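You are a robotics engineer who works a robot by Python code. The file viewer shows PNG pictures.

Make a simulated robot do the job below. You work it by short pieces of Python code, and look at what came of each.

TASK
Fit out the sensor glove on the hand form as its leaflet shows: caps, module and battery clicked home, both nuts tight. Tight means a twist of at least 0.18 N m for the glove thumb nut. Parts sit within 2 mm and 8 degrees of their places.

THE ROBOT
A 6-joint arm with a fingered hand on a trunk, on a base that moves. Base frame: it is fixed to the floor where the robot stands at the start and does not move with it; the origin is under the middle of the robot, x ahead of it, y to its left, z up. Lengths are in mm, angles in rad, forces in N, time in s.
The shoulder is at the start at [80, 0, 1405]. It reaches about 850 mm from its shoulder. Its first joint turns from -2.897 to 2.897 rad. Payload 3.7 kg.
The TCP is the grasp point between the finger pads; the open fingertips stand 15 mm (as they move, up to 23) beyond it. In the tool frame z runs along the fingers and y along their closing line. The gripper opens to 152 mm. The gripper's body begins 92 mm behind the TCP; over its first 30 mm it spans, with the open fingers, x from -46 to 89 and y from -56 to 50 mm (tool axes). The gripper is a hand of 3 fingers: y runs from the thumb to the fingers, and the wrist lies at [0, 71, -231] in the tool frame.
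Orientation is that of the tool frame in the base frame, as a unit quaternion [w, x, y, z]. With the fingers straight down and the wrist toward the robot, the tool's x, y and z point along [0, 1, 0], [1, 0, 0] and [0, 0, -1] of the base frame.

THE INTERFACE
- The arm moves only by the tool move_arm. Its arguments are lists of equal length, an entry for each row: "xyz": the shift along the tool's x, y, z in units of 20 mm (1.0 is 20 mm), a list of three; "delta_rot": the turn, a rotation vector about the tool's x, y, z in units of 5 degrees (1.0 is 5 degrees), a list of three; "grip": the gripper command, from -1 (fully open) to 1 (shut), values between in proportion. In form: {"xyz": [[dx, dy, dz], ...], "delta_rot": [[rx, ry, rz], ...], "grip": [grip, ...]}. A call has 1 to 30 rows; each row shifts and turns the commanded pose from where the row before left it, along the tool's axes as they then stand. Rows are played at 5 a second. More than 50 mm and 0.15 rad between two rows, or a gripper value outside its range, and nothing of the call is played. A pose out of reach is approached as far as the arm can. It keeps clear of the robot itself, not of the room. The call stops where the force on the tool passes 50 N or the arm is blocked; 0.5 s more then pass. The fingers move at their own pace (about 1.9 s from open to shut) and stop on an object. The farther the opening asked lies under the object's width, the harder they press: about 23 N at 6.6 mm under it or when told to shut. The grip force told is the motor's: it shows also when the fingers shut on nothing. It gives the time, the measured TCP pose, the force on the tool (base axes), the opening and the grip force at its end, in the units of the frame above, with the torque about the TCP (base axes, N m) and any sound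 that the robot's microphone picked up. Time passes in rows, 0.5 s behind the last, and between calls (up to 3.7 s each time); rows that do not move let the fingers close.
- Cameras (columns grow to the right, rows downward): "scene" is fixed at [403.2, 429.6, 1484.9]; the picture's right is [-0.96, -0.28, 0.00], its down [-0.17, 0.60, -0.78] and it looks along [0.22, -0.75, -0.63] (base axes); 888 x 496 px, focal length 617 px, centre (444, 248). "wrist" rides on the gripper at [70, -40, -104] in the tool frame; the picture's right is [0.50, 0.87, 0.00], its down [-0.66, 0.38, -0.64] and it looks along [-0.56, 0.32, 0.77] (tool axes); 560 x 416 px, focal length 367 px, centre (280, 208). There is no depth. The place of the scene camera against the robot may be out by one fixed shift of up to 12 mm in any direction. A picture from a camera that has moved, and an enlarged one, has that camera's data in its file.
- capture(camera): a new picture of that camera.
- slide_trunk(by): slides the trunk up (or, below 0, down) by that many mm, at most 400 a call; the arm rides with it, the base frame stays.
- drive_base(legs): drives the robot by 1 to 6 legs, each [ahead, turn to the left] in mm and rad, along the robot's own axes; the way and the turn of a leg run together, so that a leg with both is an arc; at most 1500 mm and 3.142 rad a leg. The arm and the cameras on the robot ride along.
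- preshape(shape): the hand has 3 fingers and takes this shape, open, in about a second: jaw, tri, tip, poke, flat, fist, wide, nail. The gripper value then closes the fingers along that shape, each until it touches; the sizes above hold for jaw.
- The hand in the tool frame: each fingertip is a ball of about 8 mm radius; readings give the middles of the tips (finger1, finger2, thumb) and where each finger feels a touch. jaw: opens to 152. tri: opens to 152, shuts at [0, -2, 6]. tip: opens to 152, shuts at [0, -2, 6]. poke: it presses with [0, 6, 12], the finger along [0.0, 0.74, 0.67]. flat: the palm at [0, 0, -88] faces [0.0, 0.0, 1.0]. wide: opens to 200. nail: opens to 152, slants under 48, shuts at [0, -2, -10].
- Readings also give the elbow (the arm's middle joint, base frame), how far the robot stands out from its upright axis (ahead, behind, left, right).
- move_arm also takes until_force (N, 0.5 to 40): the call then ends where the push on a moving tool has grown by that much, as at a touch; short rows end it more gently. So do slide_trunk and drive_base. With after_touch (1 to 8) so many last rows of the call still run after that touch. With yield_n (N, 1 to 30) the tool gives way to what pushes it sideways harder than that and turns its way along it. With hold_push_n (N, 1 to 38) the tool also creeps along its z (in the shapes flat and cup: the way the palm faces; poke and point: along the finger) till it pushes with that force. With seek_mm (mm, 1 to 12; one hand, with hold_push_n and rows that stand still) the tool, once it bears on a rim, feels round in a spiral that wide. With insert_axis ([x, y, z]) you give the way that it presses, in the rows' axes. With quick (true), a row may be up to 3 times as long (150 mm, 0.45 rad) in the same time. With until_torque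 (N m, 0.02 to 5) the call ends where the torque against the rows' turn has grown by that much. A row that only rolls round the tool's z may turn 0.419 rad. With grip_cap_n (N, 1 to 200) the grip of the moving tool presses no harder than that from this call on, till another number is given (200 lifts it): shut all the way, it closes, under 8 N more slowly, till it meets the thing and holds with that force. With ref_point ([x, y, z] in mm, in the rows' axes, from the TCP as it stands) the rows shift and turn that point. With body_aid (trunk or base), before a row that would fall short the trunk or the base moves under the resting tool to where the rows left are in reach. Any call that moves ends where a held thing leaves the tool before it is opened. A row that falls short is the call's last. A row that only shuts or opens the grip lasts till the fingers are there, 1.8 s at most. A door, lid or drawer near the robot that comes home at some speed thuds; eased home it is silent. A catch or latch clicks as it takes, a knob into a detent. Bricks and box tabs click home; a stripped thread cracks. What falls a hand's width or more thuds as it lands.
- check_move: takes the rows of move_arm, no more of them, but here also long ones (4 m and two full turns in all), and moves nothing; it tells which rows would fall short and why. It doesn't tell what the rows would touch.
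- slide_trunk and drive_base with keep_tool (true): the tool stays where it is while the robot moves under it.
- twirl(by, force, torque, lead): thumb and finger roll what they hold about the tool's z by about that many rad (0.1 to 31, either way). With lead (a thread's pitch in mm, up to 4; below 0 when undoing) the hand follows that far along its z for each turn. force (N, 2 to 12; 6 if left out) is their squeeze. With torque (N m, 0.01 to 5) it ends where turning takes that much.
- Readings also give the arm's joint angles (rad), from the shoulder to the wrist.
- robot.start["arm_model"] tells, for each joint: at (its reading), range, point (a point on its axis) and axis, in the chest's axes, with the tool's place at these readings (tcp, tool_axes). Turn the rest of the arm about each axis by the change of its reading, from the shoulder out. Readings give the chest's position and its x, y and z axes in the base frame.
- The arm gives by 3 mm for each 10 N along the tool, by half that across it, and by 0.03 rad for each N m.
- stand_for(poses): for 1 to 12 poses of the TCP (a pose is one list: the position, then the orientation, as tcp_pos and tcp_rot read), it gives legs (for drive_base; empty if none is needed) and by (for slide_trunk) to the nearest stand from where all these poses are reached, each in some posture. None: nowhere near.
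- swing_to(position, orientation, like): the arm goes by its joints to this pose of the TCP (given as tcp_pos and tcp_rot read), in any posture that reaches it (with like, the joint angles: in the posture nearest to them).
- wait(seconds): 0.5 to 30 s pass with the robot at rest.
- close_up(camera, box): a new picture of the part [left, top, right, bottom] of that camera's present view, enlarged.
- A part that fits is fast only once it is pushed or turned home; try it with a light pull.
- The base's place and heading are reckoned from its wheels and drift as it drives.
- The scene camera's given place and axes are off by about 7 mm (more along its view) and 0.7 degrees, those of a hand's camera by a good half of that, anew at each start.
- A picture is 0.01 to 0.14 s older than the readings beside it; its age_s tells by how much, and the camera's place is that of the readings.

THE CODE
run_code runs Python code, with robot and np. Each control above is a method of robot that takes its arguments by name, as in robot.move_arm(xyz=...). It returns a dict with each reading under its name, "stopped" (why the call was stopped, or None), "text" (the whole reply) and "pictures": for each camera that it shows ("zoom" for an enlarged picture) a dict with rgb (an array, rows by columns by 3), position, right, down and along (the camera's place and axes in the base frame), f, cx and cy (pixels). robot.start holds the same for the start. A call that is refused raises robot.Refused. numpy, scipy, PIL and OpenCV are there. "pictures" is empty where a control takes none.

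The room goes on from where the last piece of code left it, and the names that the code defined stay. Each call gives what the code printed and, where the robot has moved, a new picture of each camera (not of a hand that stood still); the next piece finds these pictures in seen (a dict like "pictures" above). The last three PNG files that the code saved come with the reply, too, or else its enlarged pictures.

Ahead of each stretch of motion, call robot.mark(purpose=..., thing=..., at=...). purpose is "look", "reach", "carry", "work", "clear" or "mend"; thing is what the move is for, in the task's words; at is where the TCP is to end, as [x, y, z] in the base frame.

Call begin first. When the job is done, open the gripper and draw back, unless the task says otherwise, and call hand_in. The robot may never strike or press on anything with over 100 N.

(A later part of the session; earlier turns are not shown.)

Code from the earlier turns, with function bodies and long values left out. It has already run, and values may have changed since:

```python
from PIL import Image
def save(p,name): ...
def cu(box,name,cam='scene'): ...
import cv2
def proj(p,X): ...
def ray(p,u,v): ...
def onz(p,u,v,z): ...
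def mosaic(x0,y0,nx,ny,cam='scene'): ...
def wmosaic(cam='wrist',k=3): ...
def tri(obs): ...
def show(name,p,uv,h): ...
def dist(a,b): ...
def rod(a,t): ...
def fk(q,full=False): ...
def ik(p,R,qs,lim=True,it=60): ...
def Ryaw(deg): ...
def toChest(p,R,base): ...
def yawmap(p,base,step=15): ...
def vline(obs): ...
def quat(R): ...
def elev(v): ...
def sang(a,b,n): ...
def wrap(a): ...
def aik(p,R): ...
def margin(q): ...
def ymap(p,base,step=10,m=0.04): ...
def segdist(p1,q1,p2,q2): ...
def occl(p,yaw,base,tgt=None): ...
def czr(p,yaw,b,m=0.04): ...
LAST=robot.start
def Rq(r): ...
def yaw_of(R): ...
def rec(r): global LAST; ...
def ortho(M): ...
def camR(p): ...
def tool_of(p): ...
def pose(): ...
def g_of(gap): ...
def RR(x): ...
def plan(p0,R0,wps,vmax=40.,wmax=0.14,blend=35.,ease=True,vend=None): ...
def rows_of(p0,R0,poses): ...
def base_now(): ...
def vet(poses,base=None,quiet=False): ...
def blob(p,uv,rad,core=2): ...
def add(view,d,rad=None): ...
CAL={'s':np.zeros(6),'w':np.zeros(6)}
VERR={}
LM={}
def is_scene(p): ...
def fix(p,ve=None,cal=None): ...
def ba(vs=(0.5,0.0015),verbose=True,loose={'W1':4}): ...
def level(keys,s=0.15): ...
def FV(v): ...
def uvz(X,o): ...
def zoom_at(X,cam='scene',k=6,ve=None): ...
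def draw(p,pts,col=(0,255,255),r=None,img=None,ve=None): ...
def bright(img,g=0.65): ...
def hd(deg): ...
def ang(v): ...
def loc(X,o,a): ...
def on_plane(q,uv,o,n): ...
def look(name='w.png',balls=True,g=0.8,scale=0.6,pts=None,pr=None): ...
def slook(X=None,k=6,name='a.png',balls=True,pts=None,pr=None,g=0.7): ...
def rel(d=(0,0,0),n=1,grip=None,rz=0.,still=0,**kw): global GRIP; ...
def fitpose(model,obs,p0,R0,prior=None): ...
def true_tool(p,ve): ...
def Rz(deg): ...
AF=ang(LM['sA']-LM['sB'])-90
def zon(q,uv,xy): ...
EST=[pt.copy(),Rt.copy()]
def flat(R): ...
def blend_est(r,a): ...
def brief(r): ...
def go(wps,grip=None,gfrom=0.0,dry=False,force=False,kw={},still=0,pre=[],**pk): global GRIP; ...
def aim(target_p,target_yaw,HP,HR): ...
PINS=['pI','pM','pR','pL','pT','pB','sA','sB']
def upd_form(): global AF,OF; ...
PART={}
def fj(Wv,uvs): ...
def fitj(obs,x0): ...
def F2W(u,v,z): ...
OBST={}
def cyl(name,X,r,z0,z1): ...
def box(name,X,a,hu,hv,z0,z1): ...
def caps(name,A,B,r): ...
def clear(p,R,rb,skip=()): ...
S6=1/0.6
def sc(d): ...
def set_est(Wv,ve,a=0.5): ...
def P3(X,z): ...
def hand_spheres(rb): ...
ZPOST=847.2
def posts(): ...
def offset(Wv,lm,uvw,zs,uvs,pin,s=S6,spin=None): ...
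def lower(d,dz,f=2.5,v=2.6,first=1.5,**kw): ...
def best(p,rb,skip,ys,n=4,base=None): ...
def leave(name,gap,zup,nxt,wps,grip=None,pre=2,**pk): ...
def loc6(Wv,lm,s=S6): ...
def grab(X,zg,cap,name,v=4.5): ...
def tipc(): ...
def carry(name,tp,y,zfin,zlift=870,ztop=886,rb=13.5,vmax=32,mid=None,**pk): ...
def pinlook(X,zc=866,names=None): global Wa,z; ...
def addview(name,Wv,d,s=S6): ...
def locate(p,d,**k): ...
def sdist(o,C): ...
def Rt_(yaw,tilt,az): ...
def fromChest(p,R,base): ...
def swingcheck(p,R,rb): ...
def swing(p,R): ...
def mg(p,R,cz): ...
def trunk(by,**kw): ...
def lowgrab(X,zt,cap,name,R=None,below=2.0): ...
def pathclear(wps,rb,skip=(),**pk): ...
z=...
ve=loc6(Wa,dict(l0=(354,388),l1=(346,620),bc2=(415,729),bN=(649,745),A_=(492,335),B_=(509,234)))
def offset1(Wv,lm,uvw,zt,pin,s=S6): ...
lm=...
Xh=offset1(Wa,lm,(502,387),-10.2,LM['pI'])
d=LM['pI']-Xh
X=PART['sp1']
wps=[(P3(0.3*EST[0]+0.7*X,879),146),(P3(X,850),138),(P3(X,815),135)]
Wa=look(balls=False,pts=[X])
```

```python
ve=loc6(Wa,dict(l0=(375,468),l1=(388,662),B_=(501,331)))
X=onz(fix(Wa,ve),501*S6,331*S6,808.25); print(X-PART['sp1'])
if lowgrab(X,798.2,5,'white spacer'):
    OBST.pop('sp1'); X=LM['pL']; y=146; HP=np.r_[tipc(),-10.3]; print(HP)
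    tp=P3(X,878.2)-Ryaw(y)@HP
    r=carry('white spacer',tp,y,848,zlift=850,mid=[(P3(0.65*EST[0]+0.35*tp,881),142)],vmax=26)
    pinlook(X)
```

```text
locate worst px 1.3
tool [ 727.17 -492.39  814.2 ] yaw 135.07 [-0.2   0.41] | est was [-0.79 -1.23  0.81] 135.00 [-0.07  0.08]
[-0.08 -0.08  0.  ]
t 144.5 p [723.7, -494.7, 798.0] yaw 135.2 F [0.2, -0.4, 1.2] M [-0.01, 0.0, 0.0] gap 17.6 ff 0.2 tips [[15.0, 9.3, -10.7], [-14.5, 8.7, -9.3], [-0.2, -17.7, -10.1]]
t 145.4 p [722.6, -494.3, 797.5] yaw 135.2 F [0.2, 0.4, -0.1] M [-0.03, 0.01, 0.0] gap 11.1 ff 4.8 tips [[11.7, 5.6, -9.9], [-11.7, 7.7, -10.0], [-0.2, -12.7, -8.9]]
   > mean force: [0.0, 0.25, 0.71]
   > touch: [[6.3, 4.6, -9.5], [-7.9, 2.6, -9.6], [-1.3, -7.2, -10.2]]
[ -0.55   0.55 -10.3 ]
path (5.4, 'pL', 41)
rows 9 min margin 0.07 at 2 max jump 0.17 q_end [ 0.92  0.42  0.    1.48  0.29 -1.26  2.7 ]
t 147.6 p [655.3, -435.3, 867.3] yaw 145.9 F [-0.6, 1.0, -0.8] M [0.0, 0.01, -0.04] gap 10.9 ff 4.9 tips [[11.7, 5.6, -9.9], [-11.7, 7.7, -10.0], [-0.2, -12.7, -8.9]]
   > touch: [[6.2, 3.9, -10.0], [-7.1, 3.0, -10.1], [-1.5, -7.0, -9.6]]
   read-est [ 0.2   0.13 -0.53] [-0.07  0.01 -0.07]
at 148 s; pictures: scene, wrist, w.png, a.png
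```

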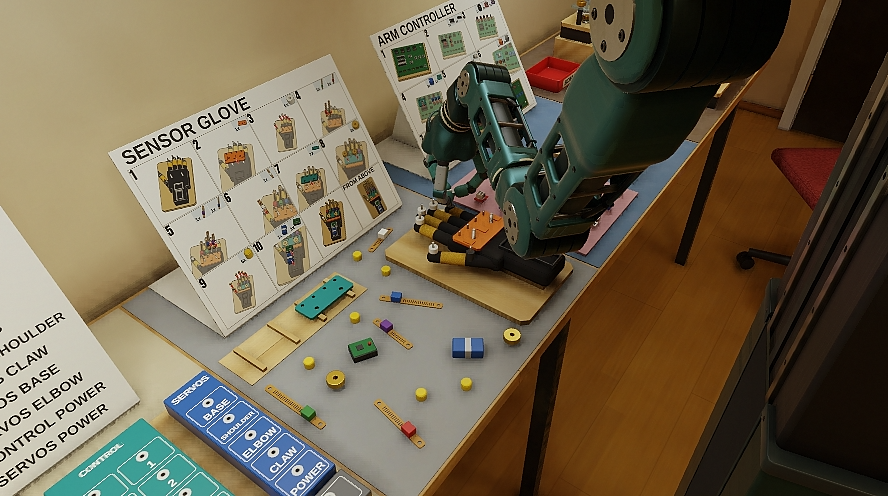

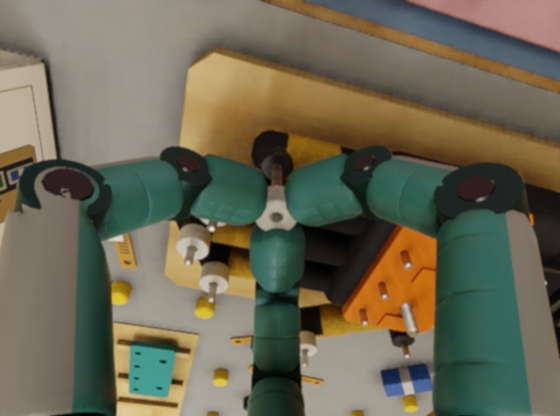

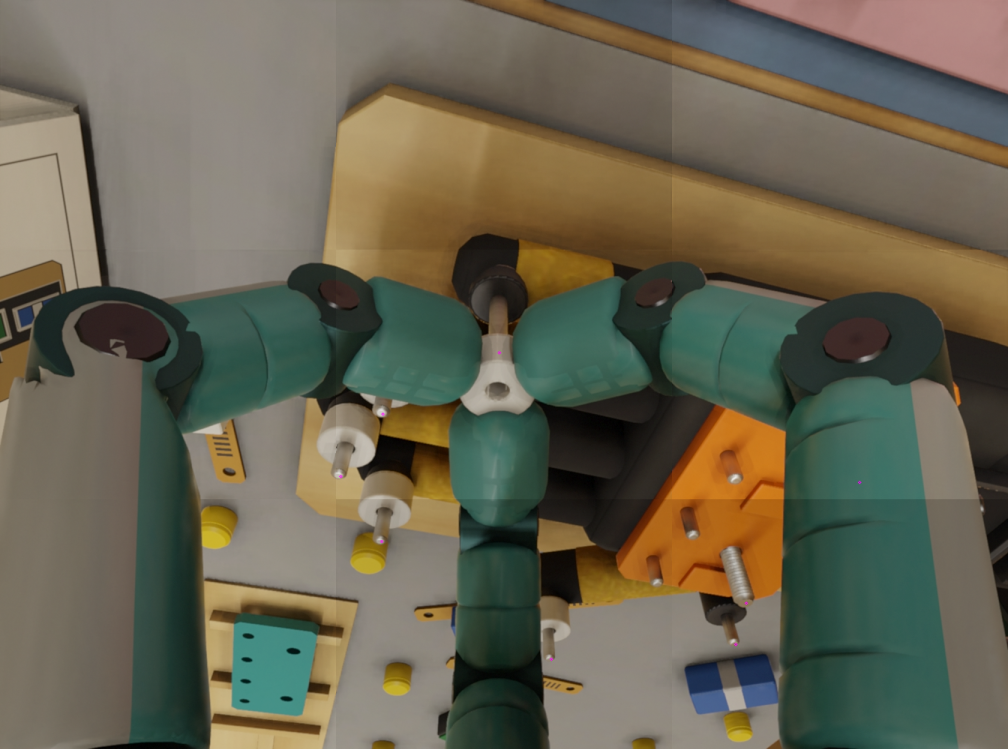

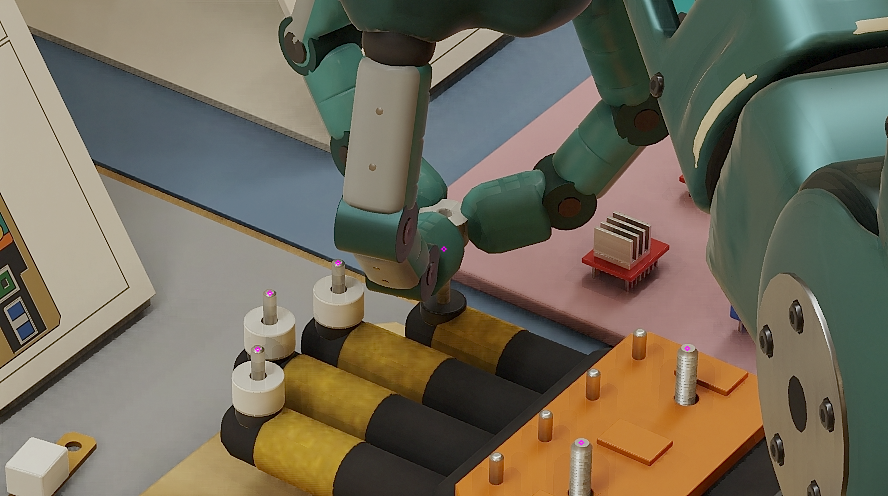

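```python
lm=dict(pR=(380,412),pM=(338,474),pI=(379,540),pT=(550,657),pB=(733,641),sA=(745,601),q1=(657,582),q2=(692,534),q3=(735,478),l0=(57,155),wF=(229,471),tB=(293,651),tA=(286,698),bN=(428,615),uF=(569,686),bc1=(358,602))
addview('W25',Wa,lm); ba(verbose=False); upd_form(); posts(); print(CAL['w'][:3],VERR['W25'][:3])
Xh=offset(Wa,lm,(496,390),z,(444,213.5),LM['pL'],spin=('pR',(338,263)))
d=LM['pL']-Xh
if np.linalg.norm(d[:2])<2.8:
    r=lower(d,Xh[2]-(ZPOST+8.7+1.0),first=0.8)
```

```text
[ 1.05 -0.86 -6.04] [-0.44  0.19  0.43]
locate worst px 2.5
tool [ 655.36 -435.81  867.86] yaw 145.95 [-0.05  0.11] | est was [ 0.07  0.09 -0.17] 145.97 [-0.   -0.03]
scene shift [0.28 0.24]
part [ 655.44 -435.01  878.17] miss 0.03 in tool [ -0.71   0.4  -10.31] to pin [-0.1  -0.01]
rows 9 min margin 0.30 at 0 max jump 0.01 q_end [ 0.92  0.41  0.    1.42  0.3  -1.19  2.68]
t 149.9 p [653.1, -436.1, 846.7] yaw 145.8 F [-0.1, -0.5, 0.0] M [0.02, 0.0, 0.0] gap 10.4 ff 5.3 tips [[11.7, 5.6, -9.9], [-11.7, 7.7, -10.0], [-0.2, -12.7, -8.9]]
   > touch: [[5.3, 4.0, -9.5], [-6.2, 3.3, -10.7], [-1.6, -6.7, -10.3]]
   read-est [-1.08 -0.62  0.48] [-0.08 -0.08 -0.08]
at 150 s; pictures: scene, wrist
```

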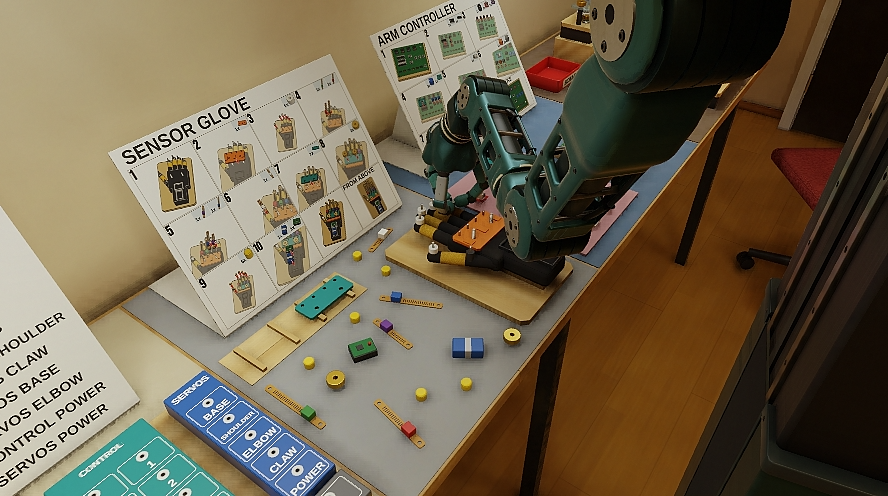

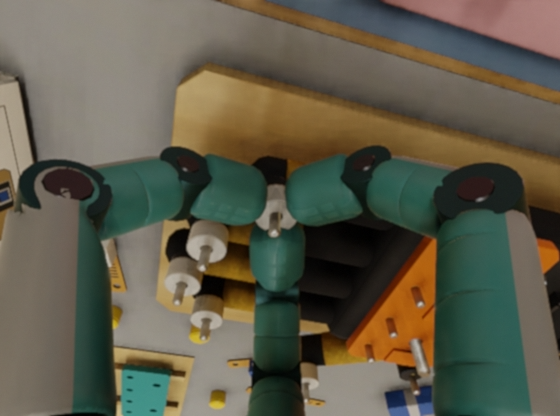

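```python
cyl('spL',LM['pL'],7.6,847,856)
STR={'red':(LM['rN'],LM['rF']),'green':(LM['gN'],LM['gF']),'blue':(LM['bN'],LM['bF']),'purple':(LM['uN'],LM['uF']),'white':(LM['wN'],LM['wF'])}
a,b=STR['blue']; print('blue block',[loc(tri([(FV('MP'),u1),(FV('W3'),u2)])[0],a,ang(b-a)) for u1,u2 in [((915,40),(975,415)),((971,43),(982,364)),((961,77),(1032,365)),((903,72),(1025,418))]])
a,b=STR['white']; q=FV('W24'); print('white block',[loc(onz(q,*(np.array(uv)*S6),811.6),a,ang(b-a)) for uv in [(211,157),(263,167),(255,223),(209,210)]],'outline',[loc(onz(q,*(np.array(uv)*S6),801.3),a,ang(b-a)) for uv in [(234,84),(244,73),(272,82),(280,94)]],'hole',np.linalg.norm(onz(q,245*S6,99*S6,801.3)-onz(q,266*S6,99*S6,801.3)))
for k,uvs in dict(red=[(1010,817),(1056,857),(1015,893),(967,855)],green=[(404,722),(453,755),(412,793),(363,762)],purple=[(876,205),(917,235),(881,262),(839,232)]).items():
    a,b=STR[k]; print(k,[loc(onz(FV('MP'),*uv,811.6),a,ang(b-a)) for uv in uvs])
TGT={'red':('q1','pI'),'green':('q2','pM'),'blue':('q3','pR'),'purple':('q4','pL'),'white':('pB','pT')}
for k,(a,b) in STR.items():
    an=ang(b-a); A,B=LM[TGT[k][0]],LM[TGT[k][1]]; at=ang(B-A)
    print(k,'dir %.1f -> %.1f'%(an,at),'len %.1f %.1f'%(np.linalg.norm(b-a),np.linalg.norm((B-A)[:2])))
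    for off in (90,150,210,270,330,30):
        pk=[mg(P3(a+20*hd(an),816),an+off,cz) for cz in (1405,1440,1465,1479)]; pl=[mg(P3(A+20*hd(at),882),at+off,cz) for cz in (1405,1440,1465,1479)]
        if max(pk)>-0.12 and max(pl)>-0.05: print('   ',round((an+off)%360),pk,round((at+off)%360),pl)
```

```text
blue block [array([ 13.58,   6.12, 811.08]), array([ 28.5 ,   6.88, 812.11]), array([ 28.92,  -5.61, 811.48]), array([ 13.81,  -6.73, 811.37])]
white block [array([ 13.91,  -6.58, 811.6 ]), array([ 12.2,   6.2, 811.6]), array([ 28.94,   5.86, 811.6 ]), array([ 29.14,  -6.19, 811.6 ])] outline [array([ -2.11,  -5.38, 801.3 ]), array([ -5.63,  -3.24, 801.3 ]), array([ -5.77,   3.61, 801.3 ]), array([ -3.49,   5.87, 801.3 ])] hole 5.37142347535026
red [array([ 28.01,  -5.59, 811.6 ]), array([ 13.81,  -6.24, 811.6 ]), array([ 12.98,   5.83, 811.6 ]), array([ 26.96,   7.22, 811.6 ])]
green [array([ 27.77,  -6.24, 811.6 ]), array([ 12.94,  -6.45, 811.6 ]), array([ 12.95,   5.7 , 811.6 ]), array([ 27.26,   6.38, 811.6 ])]
purple [array([ 13.8 ,   6.08, 811.6 ]), array([ 28.89,   6.34, 811.6 ]), array([ 29.42,  -6.07, 811.6 ]), array([ 14.27,  -6.61, 811.6 ])]
red dir -30.6 -> -19.3 len 82.0 82.6
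    59 [-0.15, -0.03, 0.06, 0.11] 71 [0.5, 0.6, 0.68, 0.72]
    179 [0.15, 0.18, 0.21, 0.23] 191 [0.45, 0.55, 0.63, 0.68]
    239 [0.6, 0.73, 0.81, 0.84] 251 [-0.08, 0.04, 0.14, 0.21]
    299 [-0.02, 0.09, 0.17, 0.22] 311 [-0.28, -0.12, 0.04, 0.2]
    359 [-0.33, -0.2, -0.1, -0.04] 11 [-0.04, 0.07, 0.17, 0.23]
green dir -19.9 -> -19.4 len 95.9 96.5
    70 [0.05, 0.17, 0.28, 0.34] 71 [0.54, 0.65, 0.72, 0.77]
    130 [0.63, 0.74, 0.82, 0.86] 131 [-0.03, -0.02, -0.01, -0.0]
    190 [-0.06, -0.05, -0.04, -0.04] 191 [0.44, 0.55, 0.63, 0.67]
    250 [0.57, 0.67, 0.75, 0.8] 251 [-0.06, 0.07, 0.18, 0.26]
    310 [0.01, 0.14, 0.24, 0.31] 311 [-0.23, -0.04, -1.0, -1.0]
    10 [-0.19, -0.03, 0.12, 0.23] 11 [0.01, 0.12, 0.22, 0.29]
blue dir -174.5 -> -19.6 len 89.2 90.2
    275 [0.01, 0.16, 0.29, 0.38] 70 [0.58, 0.69, 0.77, 0.82]
    335 [-0.13, 0.05, 0.27, -1.0] 130 [0.02, 0.04, 0.05, 0.06]
    35 [0.12, 0.25, 0.36, 0.43] 190 [0.44, 0.55, 0.63, 0.67]
    95 [0.7, 0.82, 0.9, 0.95] 250 [-0.04, 0.11, 0.25, -1.0]
    155 [0.08, 0.1, 0.13, 0.14] 310 [-0.16, 0.11, -1.0, -1.0]
    215 [0.53, 0.64, 0.72, 0.77] 10 [0.06, 0.18, 0.29, 0.37]
purple dir 152.0 -> -19.6 len 68.1 69.0
    242 [0.31, 0.41, 0.49, 0.54] 70 [0.63, 0.74, 0.82, 0.87]
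    302 [-0.15, -0.0, 0.11, 0.19] 130 [0.08, 0.1, 0.12, 0.13]
    2 [-0.18, -0.03, 0.09, 0.17] 190 [0.45, 0.55, 0.64, 0.69]
    62 [0.23, 0.34, 0.42, 0.47] 250 [0.01, 0.2, -1.0, -1.0]
    122 [0.69, 0.76, 0.83, 0.87] 310 [-0.04, -1.0, -1.0, -1.0]
    182 [0.52, 0.59, 0.64, 0.68] 10 [0.11, 0.25, 0.38, -1.0]
white dir 80.9 -> 5.9 len 60.9 60.7
    171 [0.77, 0.37, -1.0, -1.0] 96 [0.55, 0.61, 0.66, 0.68]
    111 [0.63, 0.47, -1.0, -1.0] 36 [0.08, 0.18, 0.26, 0.3]
at 150 s; pictures: none, as the robot has not moved
```

```python
BLK=21.0
def blockc(k): a,b=STR[k]; an=ang(b-a); return a+BLK*hd(an),an
for k in STR:
    c,an=blockc(k); box('block_'+k,c,an,7.7,6.2,800,811.7)
box('oplate',F2W(2.1,0,0),AF,26.9,48,851,856.3)
for i,k in enumerate(('q1','q2','q3','q4')): cyl('op%d'%i,LM[k],2,850,864.6)
robot.mark(purpose='clear',thing='white spacer',at=[float(x) for x in EST[0]+[0,0,130]])
r=rel(grip=g_of(19))
r=trunk(130)
c,an=blockc('red'); yaw=an+90; PG=c+2.3*hd(yaw)
robot.mark(purpose='reach',thing='red sensor strip',at=[PG[0],PG[1],816])
r=rec(robot.preshape(shape='tip')); GRIP=-1; SHAPE='tip'
for zz,y in [(900,75),(880,70),(850,64),(828,yaw),(816,yaw)]: print(zz,mg(P3(PG,zz),y,base_now()[3]))
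qb=swingcheck(P3(PG+[5,-15,0],905),Ryaw(78),84)
```

```text
t 150.9 p [653.0, -436.3, 846.9] yaw 145.8 F [0.0, 0.7, -0.6] M [0.0, 0.01, -0.02] gap 17.4 ff 0.1 tips [[14.4, 8.1, -9.8], [-14.8, 9.1, -9.6], [0.0, -17.5, -11.0]]
   > mean force: [0.32, 0.3, -0.21]
t 153.1 p [654.1, -435.8, 976.9] yaw 145.8 F [0.0, 0.1, -0.2] M [0.03, 0.01, 0.01] gap 18.1 ff 0.1 tips [[15.4, 9.1, -10.5], [-14.8, 9.1, -9.6], [0.0, -17.5, -11.0]]
   read-est [-0.78  0.76 -0.66] [-0.06 -0.03 -0.09]
[299.5, -17.9, 1474.5]
t 154.0 p [654.5, -436.7, 976.1] yaw 145.8 F [-0.6, 1.5, 0.2] M [0.0, 0.01, -0.02] gap 147.5 ff 0.1 tips [[70.2, 40.6, 7.7], [-70.6, 40.6, 7.3], [0.0, -83.0, 7.4]]
900 -0.08
880 -0.06
850 -0.0
828 0.05
816 0.09
[ 0.92  0.4   0.    1.43  0.3  -1.2   2.68] [-0.47 -0.16  0.    1.88 -0.65 -2.04 -1.22] margin -0.03057632283738254
((55.8, 'module'), [741.0, -100.0, 926.0])
[[656.0, -435.0, 977.0], [665.0, -398.0, 962.0], [709.0, -354.0, 968.0], [759.0, -269.0, 964.0], [765.0, -155.0, 941.0], [702.0, -56.0, 912.0], [592.0, -12.0, 905.0]]
at 154 s; pictures: scene, wrist
```

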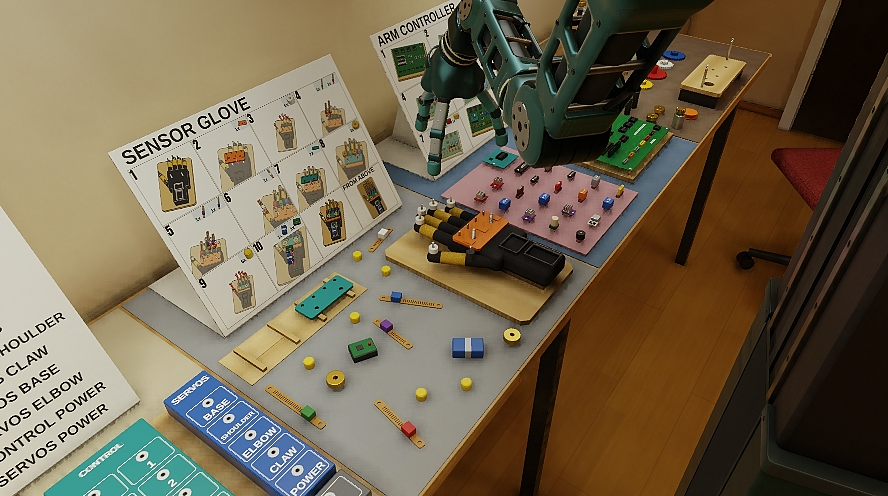

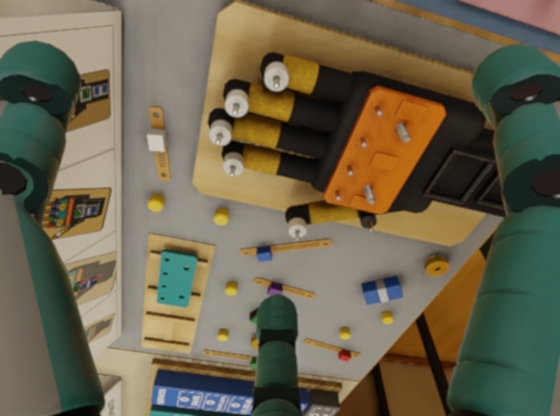

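```python
W26=wmosaic(); Image.fromarray(bright(W26['rgb'][60:800,560:1560],0.7)).save('b.png')
qb=swingcheck(P3(PG+[5,-15,0],885),Ryaw(92),84)
r=swing(P3(PG+[5,-15,0],885),Ryaw(92))
r=go([(P3(PG,852),74),(P3(PG,829),yaw+1)],grip=g_of(26),vmax=9,wmax=0.08,blend=10)
Wa=look(pts=[LM['rN'],LM['rF'],P3(c,811.6)]); z=slook(k=6,pts=[LM['rN'],LM['rF']])
```

```text
[ 0.92  0.4   0.    1.43  0.3  -1.2   2.68] [-0.5  -0.21  0.    1.84 -0.68 -1.84 -1.34] margin 0.1631550121326273
((39.8, 'module'), [729.0, -61.0, 904.0])
[[656.0, -435.0, 977.0], [668.0, -401.0, 960.0], [718.0, -355.0, 965.0], [773.0, -263.0, 959.0], [776.0, -140.0, 931.0], [706.0, -42.0, 897.0], [592.0, -12.0, 885.0]]
t 159.1 p [592.6, -11.2, 883.7] yaw 92.1 F [-0.2, 0.3, -0.1] M [-0.03, -0.02, 0.02] gap 152.0 ff 0.1 tips [[73.2, 42.8, 7.8], [-73.2, 42.6, 7.0], [-0.3, -85.2, 6.2]]
   read-est [-0.21  0.23 -0.9 ] [ 0.08 -0.03  0.12]
[-0.499, -0.204, 0.0, 1.84, -0.677, -1.841, -1.34] [299.4, -17.7, 1474.6]
rows 9 min margin 0.05 at 8 max jump 0.09 q_end [-0.47 -0.09  0.    1.51 -0.46 -1.96 -0.76]
t 161.3 p [588.0, 4.1, 829.0] yaw 60.3 F [-0.2, -0.4, -0.1] M [-0.01, -0.01, 0.01] gap 32.1 ff 0.9 tips [[18.8, 11.1, 6.1], [-18.9, 11.9, 6.3], [-0.3, -27.5, 5.8]]
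   read-est [ 1.22  1.24 -0.39] [ 0.02 -0.24 -0.03]
at 161 s; pictures: scene, wrist, b.png, w.png, a.png
```

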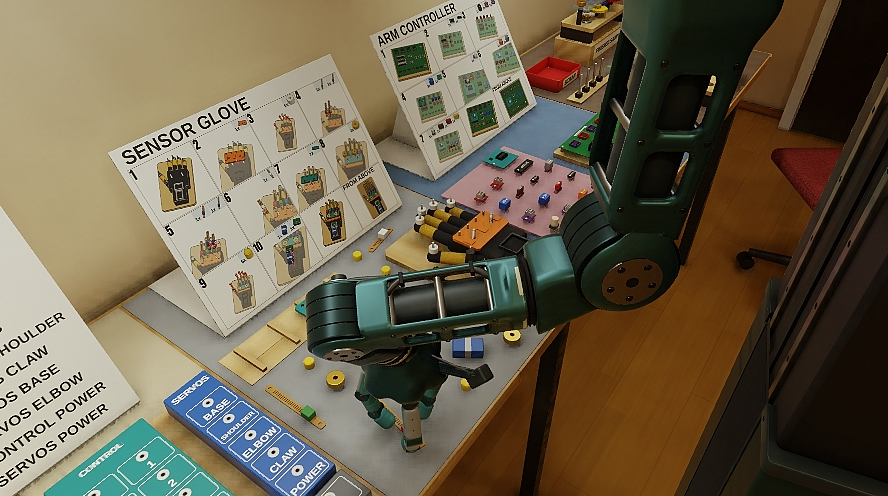

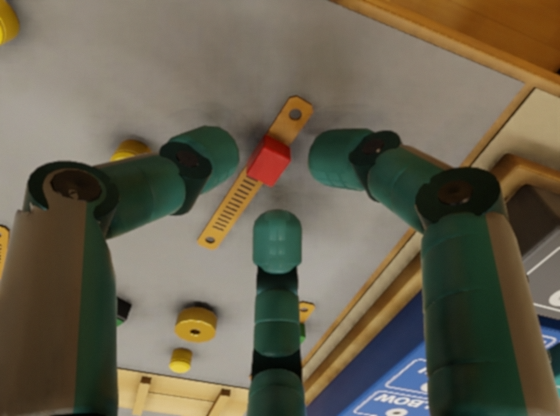

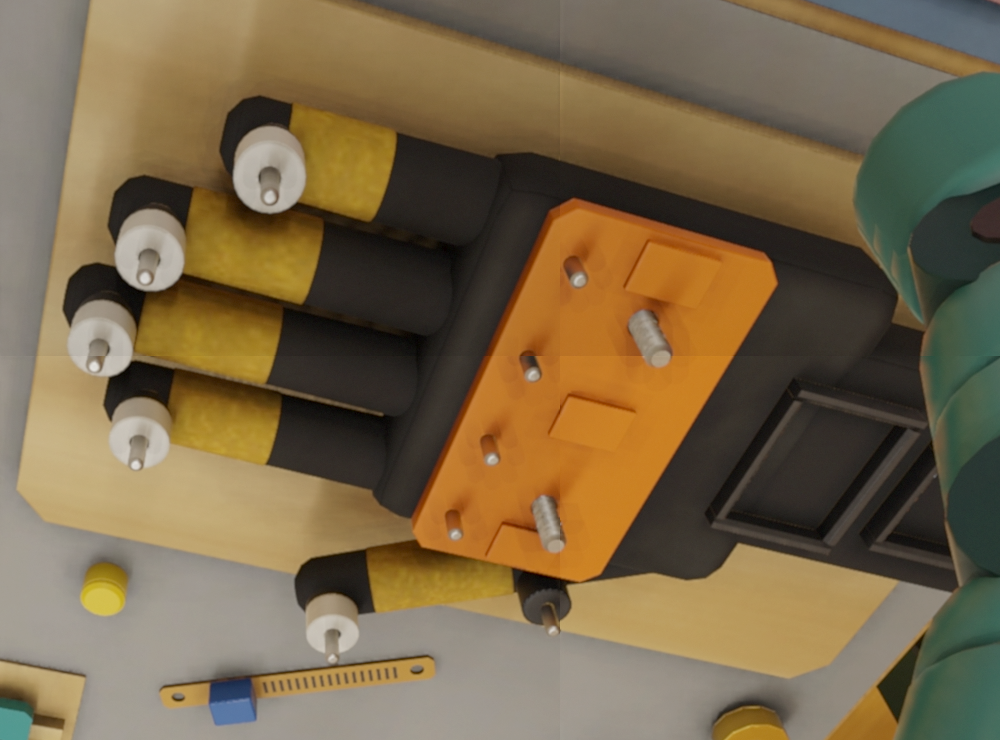

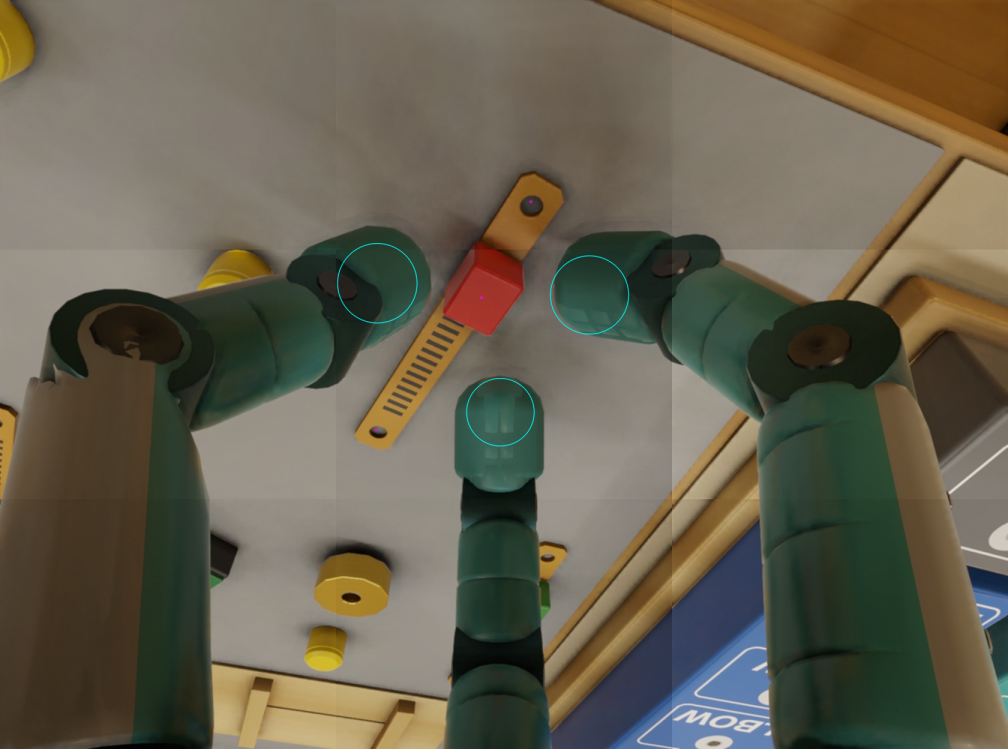

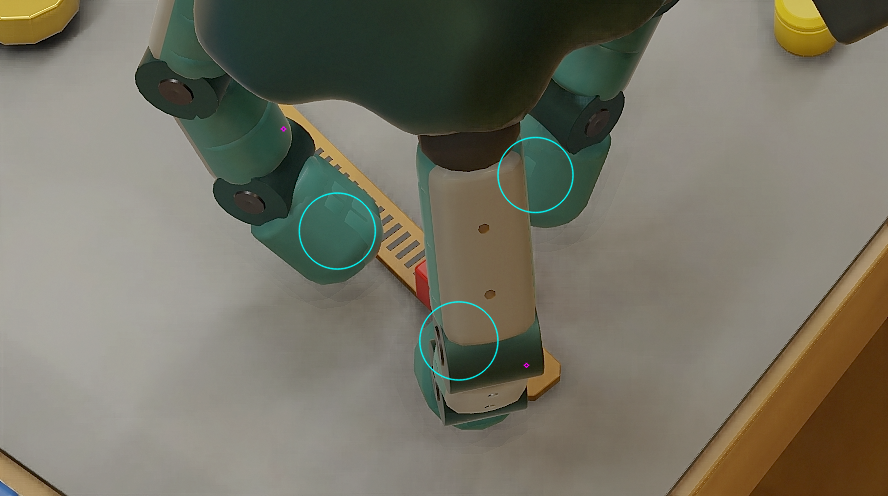

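```python
print(pose())
print(EST)
print(c,an,yaw,PG,GRIP,SHAPE)
```

```text
(array([589.21,   4.6 , 828.23]), array([[-0.87,  0.49,  0.  ],
       [ 0.49,  0.87, -0.  ],
       [-0.  ,  0.  , -1.  ]]))
[array([587.51,   3.23, 828.96]), array([[-0.87,  0.49,  0.  ],
       [ 0.49,  0.87,  0.  ],
       [-0.  ,  0.  , -1.  ]])]
[586.21   1.13 800.94] -30.614011464012833 59.38598853598717 [587.38   3.11 800.94] 0.6578947368421053 tip
at 161 s; pictures: none, as the robot has not moved
```

```python
Wa=look(pts=[LM[k] for k in ['rN','rF','n1','gN']]); z=slook(X=P3(c,812),pts=[LM['rN'],LM['rF']])
print(LAST['text'])
```

```text
time: 161.3
tcp_pos: [588.0, 4.1, 829.0]
tcp_rot: [0.002, 0.256, 0.967, 0.001]
force: [-0.2, -0.4, -0.1]
moment: [-0.01, -0.01, 0.01]
finger_gap: 32.1
finger_force: 0.9
shape: tip
fingertips: [[18.8, 11.1, 6.1], [-18.9, 11.9, 6.3], [-0.3, -27.5, 5.8]]
joint angles: [-0.478, -0.082, 0.0, 1.508, -0.459, -1.958, -0.747]
elbow: [385.6, -27.1, 1130.9]
joints allow a turn about the tool's z of: [0.175, -1.745]
trunk travel left (down, up): [-835.0, 5.0]
robot x, y, heading: [295.2, -16.7, -0.113]
stands out: [368.0, 268.0, 304.0, 304.0]
chest position: [299.4, -17.7, 1474.6]
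chest axes: [[0.9934, -0.115, 0.0], [0.115, 0.9934, 0.0], [0.0, 0.0, 1.0]]
at 161 s; pictures: w.png, a.png
```

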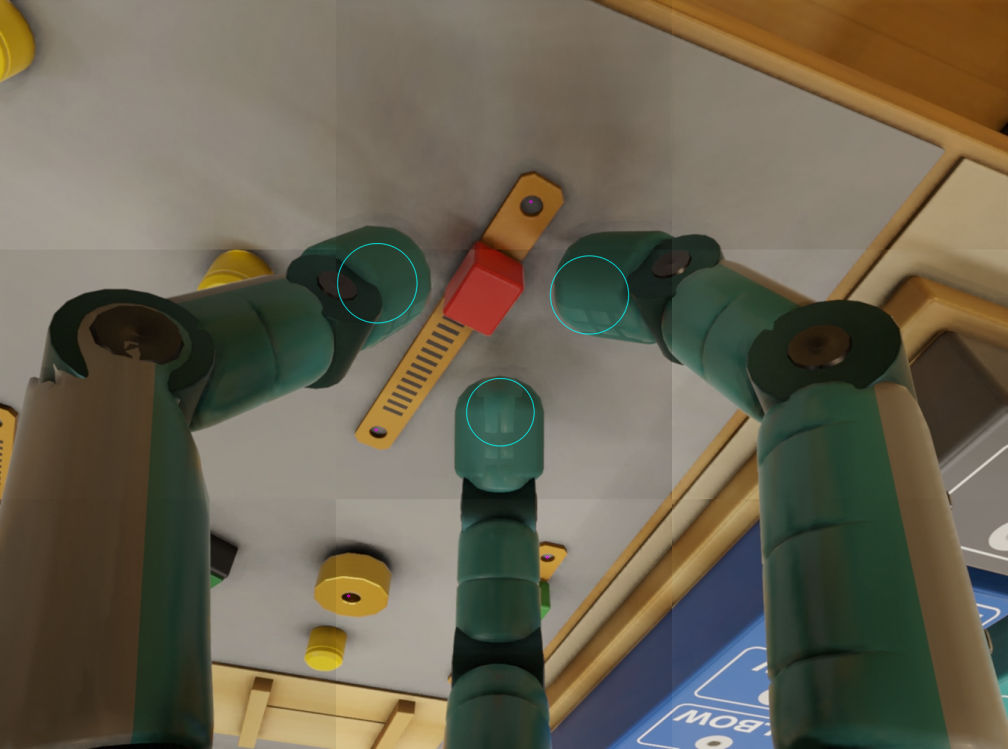

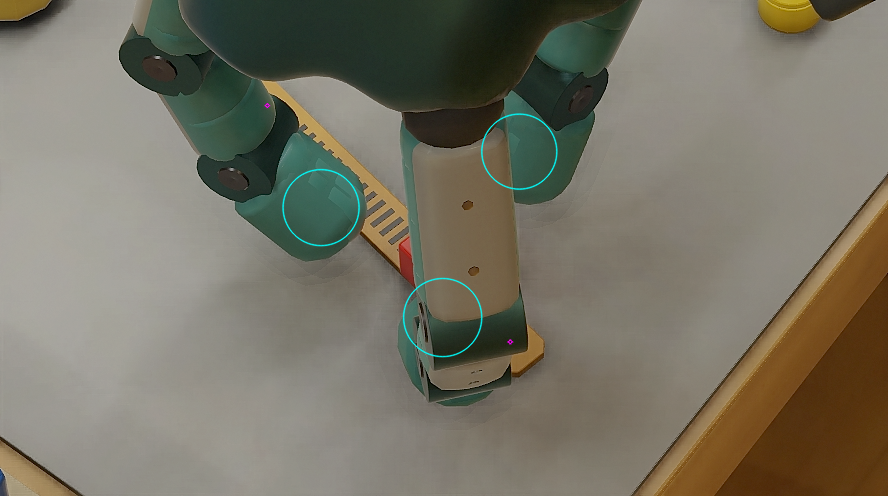

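```python
def grab2(X,zt,cap,name,R=None,below=2.0,up=0.8):
    robot.mark(purpose='reach',thing=name,at=[float(X[0]),float(X[1]),zt+up])
    R=flat(EST[1]) if R is None else R
    p0,R0=EST; h=p0[2]-zt
    zs=list(np.linspace(p0[2],zt+2.8,max(2,int(np.ceil((h-2.8)/4.5))+1))[1:])+list(np.arange(zt+1.4,zt-below-0.01,-1.2))
    poses=[(P3(X,zz),R) for zz in zs]; poses.append((P3(X,zs[-1]+up),R)); xyz,rot=rows_of(p0,R0,poses)
    r=rec(robot.move_arm(xyz=xyz,delta_rot=rot,grip=[GRIP]*len(xyz),until_force=1.6,after_touch=1))
    zm=(r['tcp_pos'][2]+pose()[0][2])/2; EST[0],EST[1]=P3(X,0.5*(zm+zt+up)),R.copy(); print('z',zm,r['stopped'])
    if zm>zt+up+3: print('stopped high',zm); EST[0][2]=zm; return False
    r=rel(grip=1,still=1,grip_cap_n=cap); return r['finger_gap']>4
ok=grab2(PG,815.7,6,'red sensor strip',R=Ryaw(59.6))
print(ok)
Wa=look(pts=[LM[k] for k in ['rN','rF','n1','gN']]); z=slook(X=P3(c,812),pts=[LM['rN'],LM['rF']])
```

```text
t 163.2 p [588.8, 3.8, 815.0] yaw 59.5 F [0.0, -0.7, 0.3] M [-0.04, 0.01, 0.0] gap 27.5 ff 0.2 tips [[18.0, 10.4, 6.2], [-18.2, 11.0, 6.5], [-0.3, -21.0, 6.1]]
z 814.4732677421744 None
t 164.4 p [588.4, 3.7, 814.8] yaw 59.5 F [-0.6, 0.2, 0.6] M [-0.02, -0.01, -0.02] gap 16.2 ff 5.4 tips [[13.3, 7.4, 5.6], [-12.2, 7.5, 6.2], [-0.1, -15.5, 4.2]]
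   > mean force: [0.55, -0.17, 0.98]
   > touch: [[8.8, 3.5, 5.5], [-7.8, 2.7, 6.2], [0.6, -10.5, 4.8]]
True
at 164 s; pictures: scene, wrist, w.png, a.png
```

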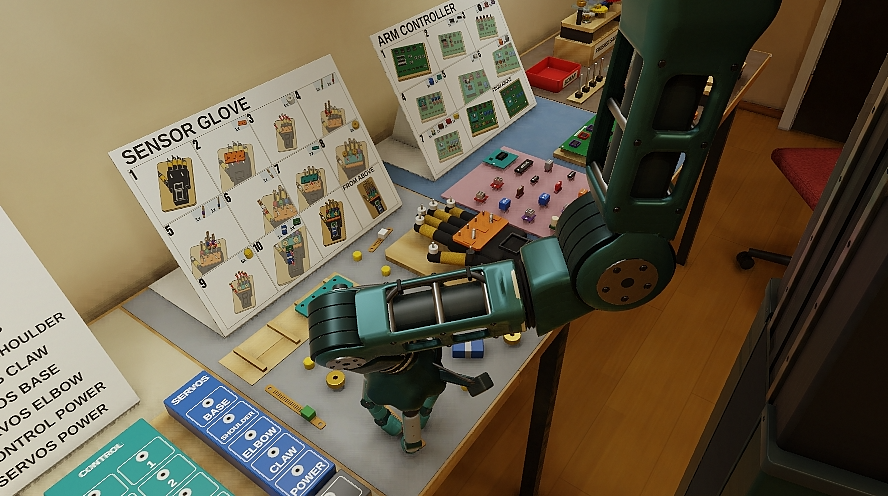

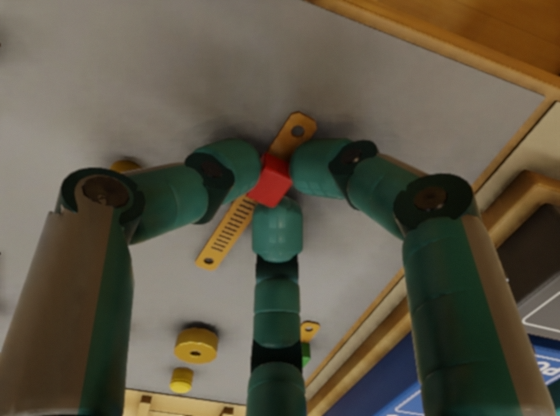

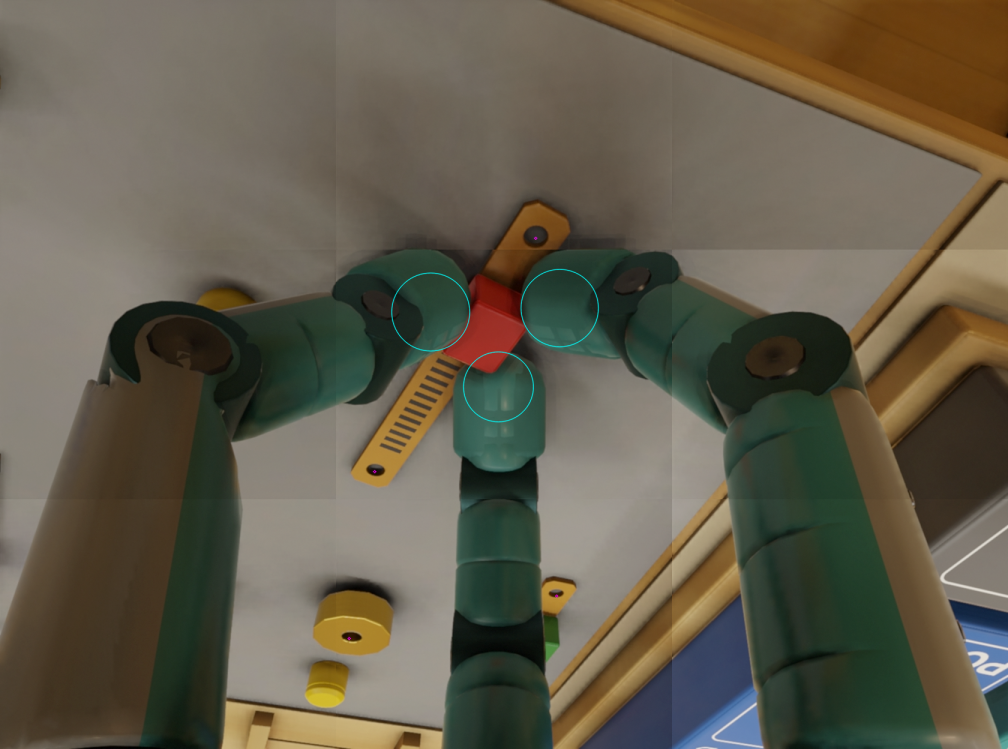

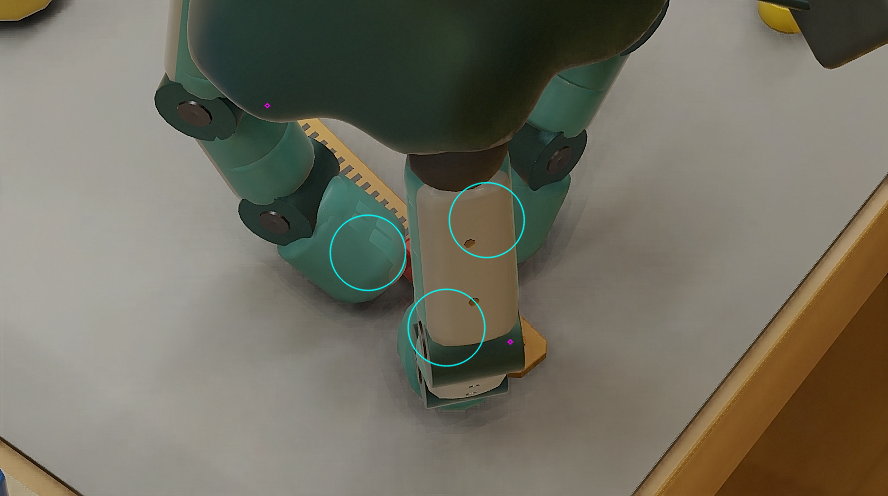

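```python
ve=loc6(Wa,{'rN':(536,236),'rF':(375,470),'n1':(351,636),'gN':(556,594)})
pt,Rt=true_tool(Wa,ve); q=fix(Wa,ve)
HN=Rt.T@(onz(q,536*S6,236*S6,801.2)-pt); HF=Rt.T@(onz(q,375*S6,470*S6,801.2)-pt); print(HN,HF,np.linalg.norm(HF-HN))
def place_pose(HN,HF,A,B,zmid):
    """level tool pose which puts hole HN over A and HF over B (errors shared)"""
    R0=Ryaw(0); a=ang(R0@(HF-HN)); y=ang(B-A)-a; R=Ryaw(y)
    p=P3(0.5*(A+B),zmid)-R@(0.5*(HN+HF)); return p,y%360
tp,y=place_pose(HN,HF,LM['q1'],LM['pI'],865.7+1.5+2.5); print(tp,y)
cz=1474.6
for t in np.linspace(0,1,8):
    X=EST[0]*(1-t)+tp*t
    print(X[:2].round(0),[(zz,[yy for yy in range(55,110,3) if mg(P3(X,zz),yy,cz)>0.04][:1]) for zz in (830,850,870,885,900)])
```

```text
locate worst px 1.7
tool [588.08   3.71 814.46] yaw 59.54 [ 0.34 -0.04] | est was [-0.69 -0.6   1.03] 59.60 [0. 0.]
[21.57 -3.24 13.13] [-60.69  -3.42  13.58] 82.25920426965114
[ 635.88 -348.38  883.06] 70.80494528859316
[588.   4.] [(830, [61]), (850, [73]), (870, [79]), (885, [85]), (900, [91])]
[595. -47.] [(830, [55]), (850, [58]), (870, [67]), (885, [73]), (900, [76])]
[602. -97.] [(830, [55]), (850, [55]), (870, [55]), (885, [58]), (900, [64])]
[ 609. -147.] [(830, [55]), (850, [55]), (870, [55]), (885, [55]), (900, [55])]
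[ 615. -197.] [(830, [55]), (850, [55]), (870, [55]), (885, [55]), (900, [55])]
[ 622. -248.] [(830, [55]), (850, [55]), (870, [55]), (885, [55]), (900, [55])]
[ 629. -298.] [(830, [55]), (850, [55]), (870, [55]), (885, [55]), (900, [55])]
[ 636. -348.] [(830, [55]), (850, [55]), (870, [55]), (885, [55]), (900, [55])]
at 164 s; pictures: none, as the robot has not moved
```

```python
for k in ['strip_red','block_red']: OBST.pop(k,None)
p0=EST[0].copy()
wps=[(P3(p0,830),60.5),((596,-50,857),67),((612,-170,888),y),((631,-312,897),y),(P3(tp,893),y),(tp+[0,0,0.5],y)]
print(pathclear(wps,15.5,blend=25))
robot.mark(purpose='carry',thing='red sensor strip',at=[float(tp[0]),float(tp[1]),871.5])
r=go(wps,vmax=34,blend=25)
pinlook(0.5*(LM['q1']+LM['pI']),names=PINS+['q1','q2','q3','q4'])
```

```text
(7.8, 'op0', 97)
rows 14 min margin 0.06 at 0 max jump 0.18 q_end [ 0.63  0.25  0.    1.31 -0.66 -1.31 -1.88]
t 167.7 p [633.7, -351.4, 886.9] yaw 70.5 F [-0.7, 0.1, 0.0] M [-0.01, 0.01, -0.06] gap 15.9 ff 6.2 tips [[12.5, 7.2, 6.0], [-12.2, 7.5, 6.2], [-0.1, -15.5, 4.2]]
   > touch: [[7.8, 2.3, 6.2], [-8.3, 3.0, 6.0], [0.5, -9.3, 5.6]]
   read-est [-2.32 -2.66  3.66] [-0.06  0.18 -0.25]
at 168 s; pictures: scene, wrist, w.png, a.png
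```

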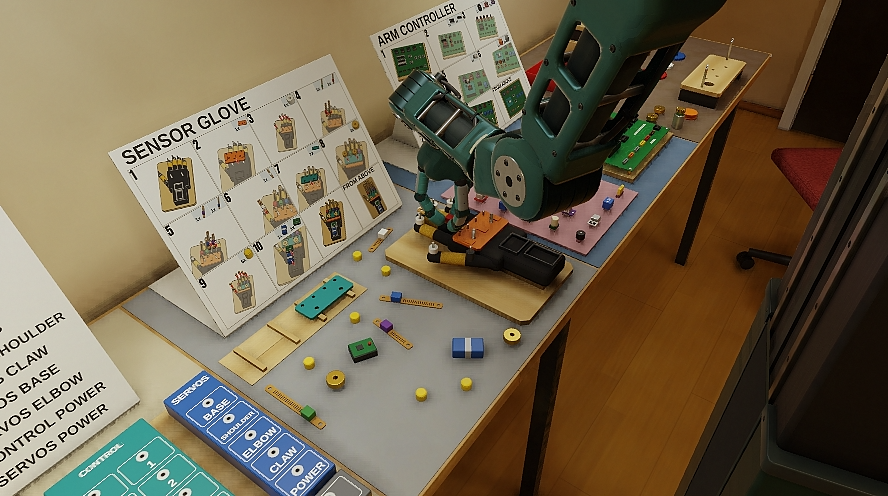

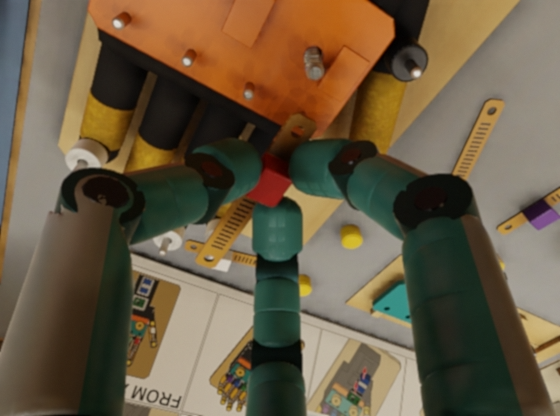

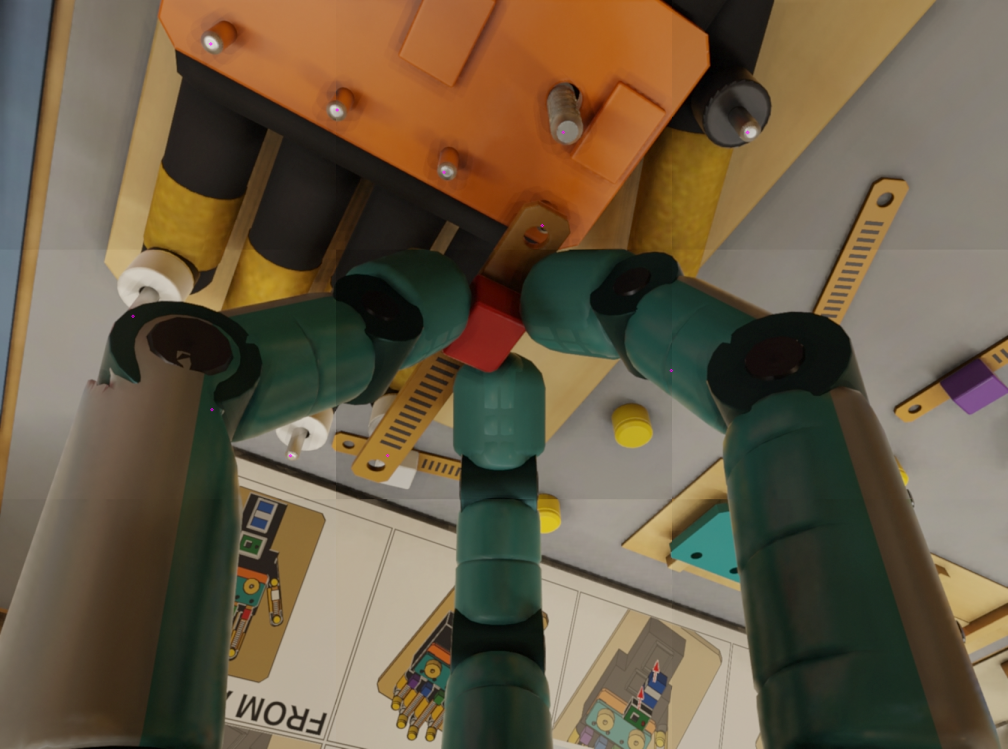

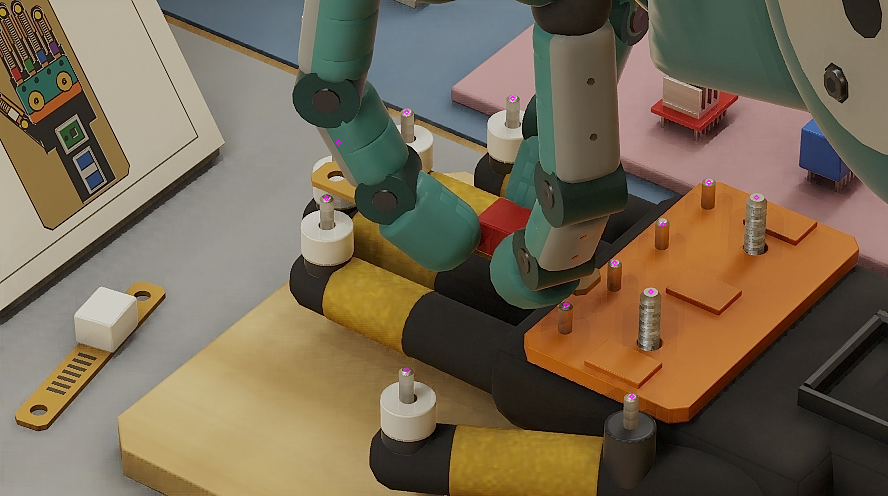

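```python
def crop(Wv,boxes,name='c.png',k=3,g=0.7,pts=None):
    """boxes: centres in 0.6-scale px; each crop 160x160 full-scale px, enlarged k times, with a grid tick each 10 (0.6-scale) px"""
    img=bright(np.asarray(Wv['rgb']),g); outs=[]
    for (u,v) in boxes:
        U,V=u*S6,v*S6; M=np.array([[k,0,-k*(U-60)+0.5*k-0.5],[0,k,-k*(V-60)+0.5*k-0.5]])
        o=cv2.warpAffine(img,M,(120*k,120*k),flags=cv2.INTER_CUBIC)
        cc=60*k; cv2.line(o,(cc-6,cc),(cc+6,cc),(0,255,255),1); cv2.line(o,(cc,cc-6),(cc,cc+6),(0,255,255),1); outs.append(o)
    while len(outs)%4 and len(outs)>4: outs.append(np.zeros_like(outs[0]))
    rows=[np.hstack(outs[i:i+4]) for i in range(0,len(outs),4)]
    Image.fromarray(np.vstack(rows)).save(name)
lm={'q4':(212,43),'q3':(337,110),'q2':(447,171),'sA':(566,132),'pB':(750,131),'pM':(292,454)}
crop(Wa,list(lm.values())+[(535,236),(376,465)])
ve=loc6(Wa,lm); pt,Rt=true_tool(Wa,ve); q=fix(Wa,ve)
X,e=tri([(q,np.array((376,465))*S6),(fix(z),(334,177))]); print(X,e,Rt.T@(X-pt))
print(proj(fix(z),LM['q1']),proj(fix(z),LM['pT']),proj(fix(z),LM['pI']))
```

```text
locate worst px 2.8
tool [ 633.64 -351.09  887.53] yaw 70.51 [0.21 0.08] | est was [ 1.32  1.64 -2.51] 70.70 [-0.07 -0.02]
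[ 690.83 -374.59  871.27] [np.float64(0.057984602043672076), np.float64(0.05798460204367503)] [-61.72  -3.11  16.43]
[566.05 304.9 ] [407.29 370.32] [326.38 198.44]
at 168 s; pictures: c.png
```

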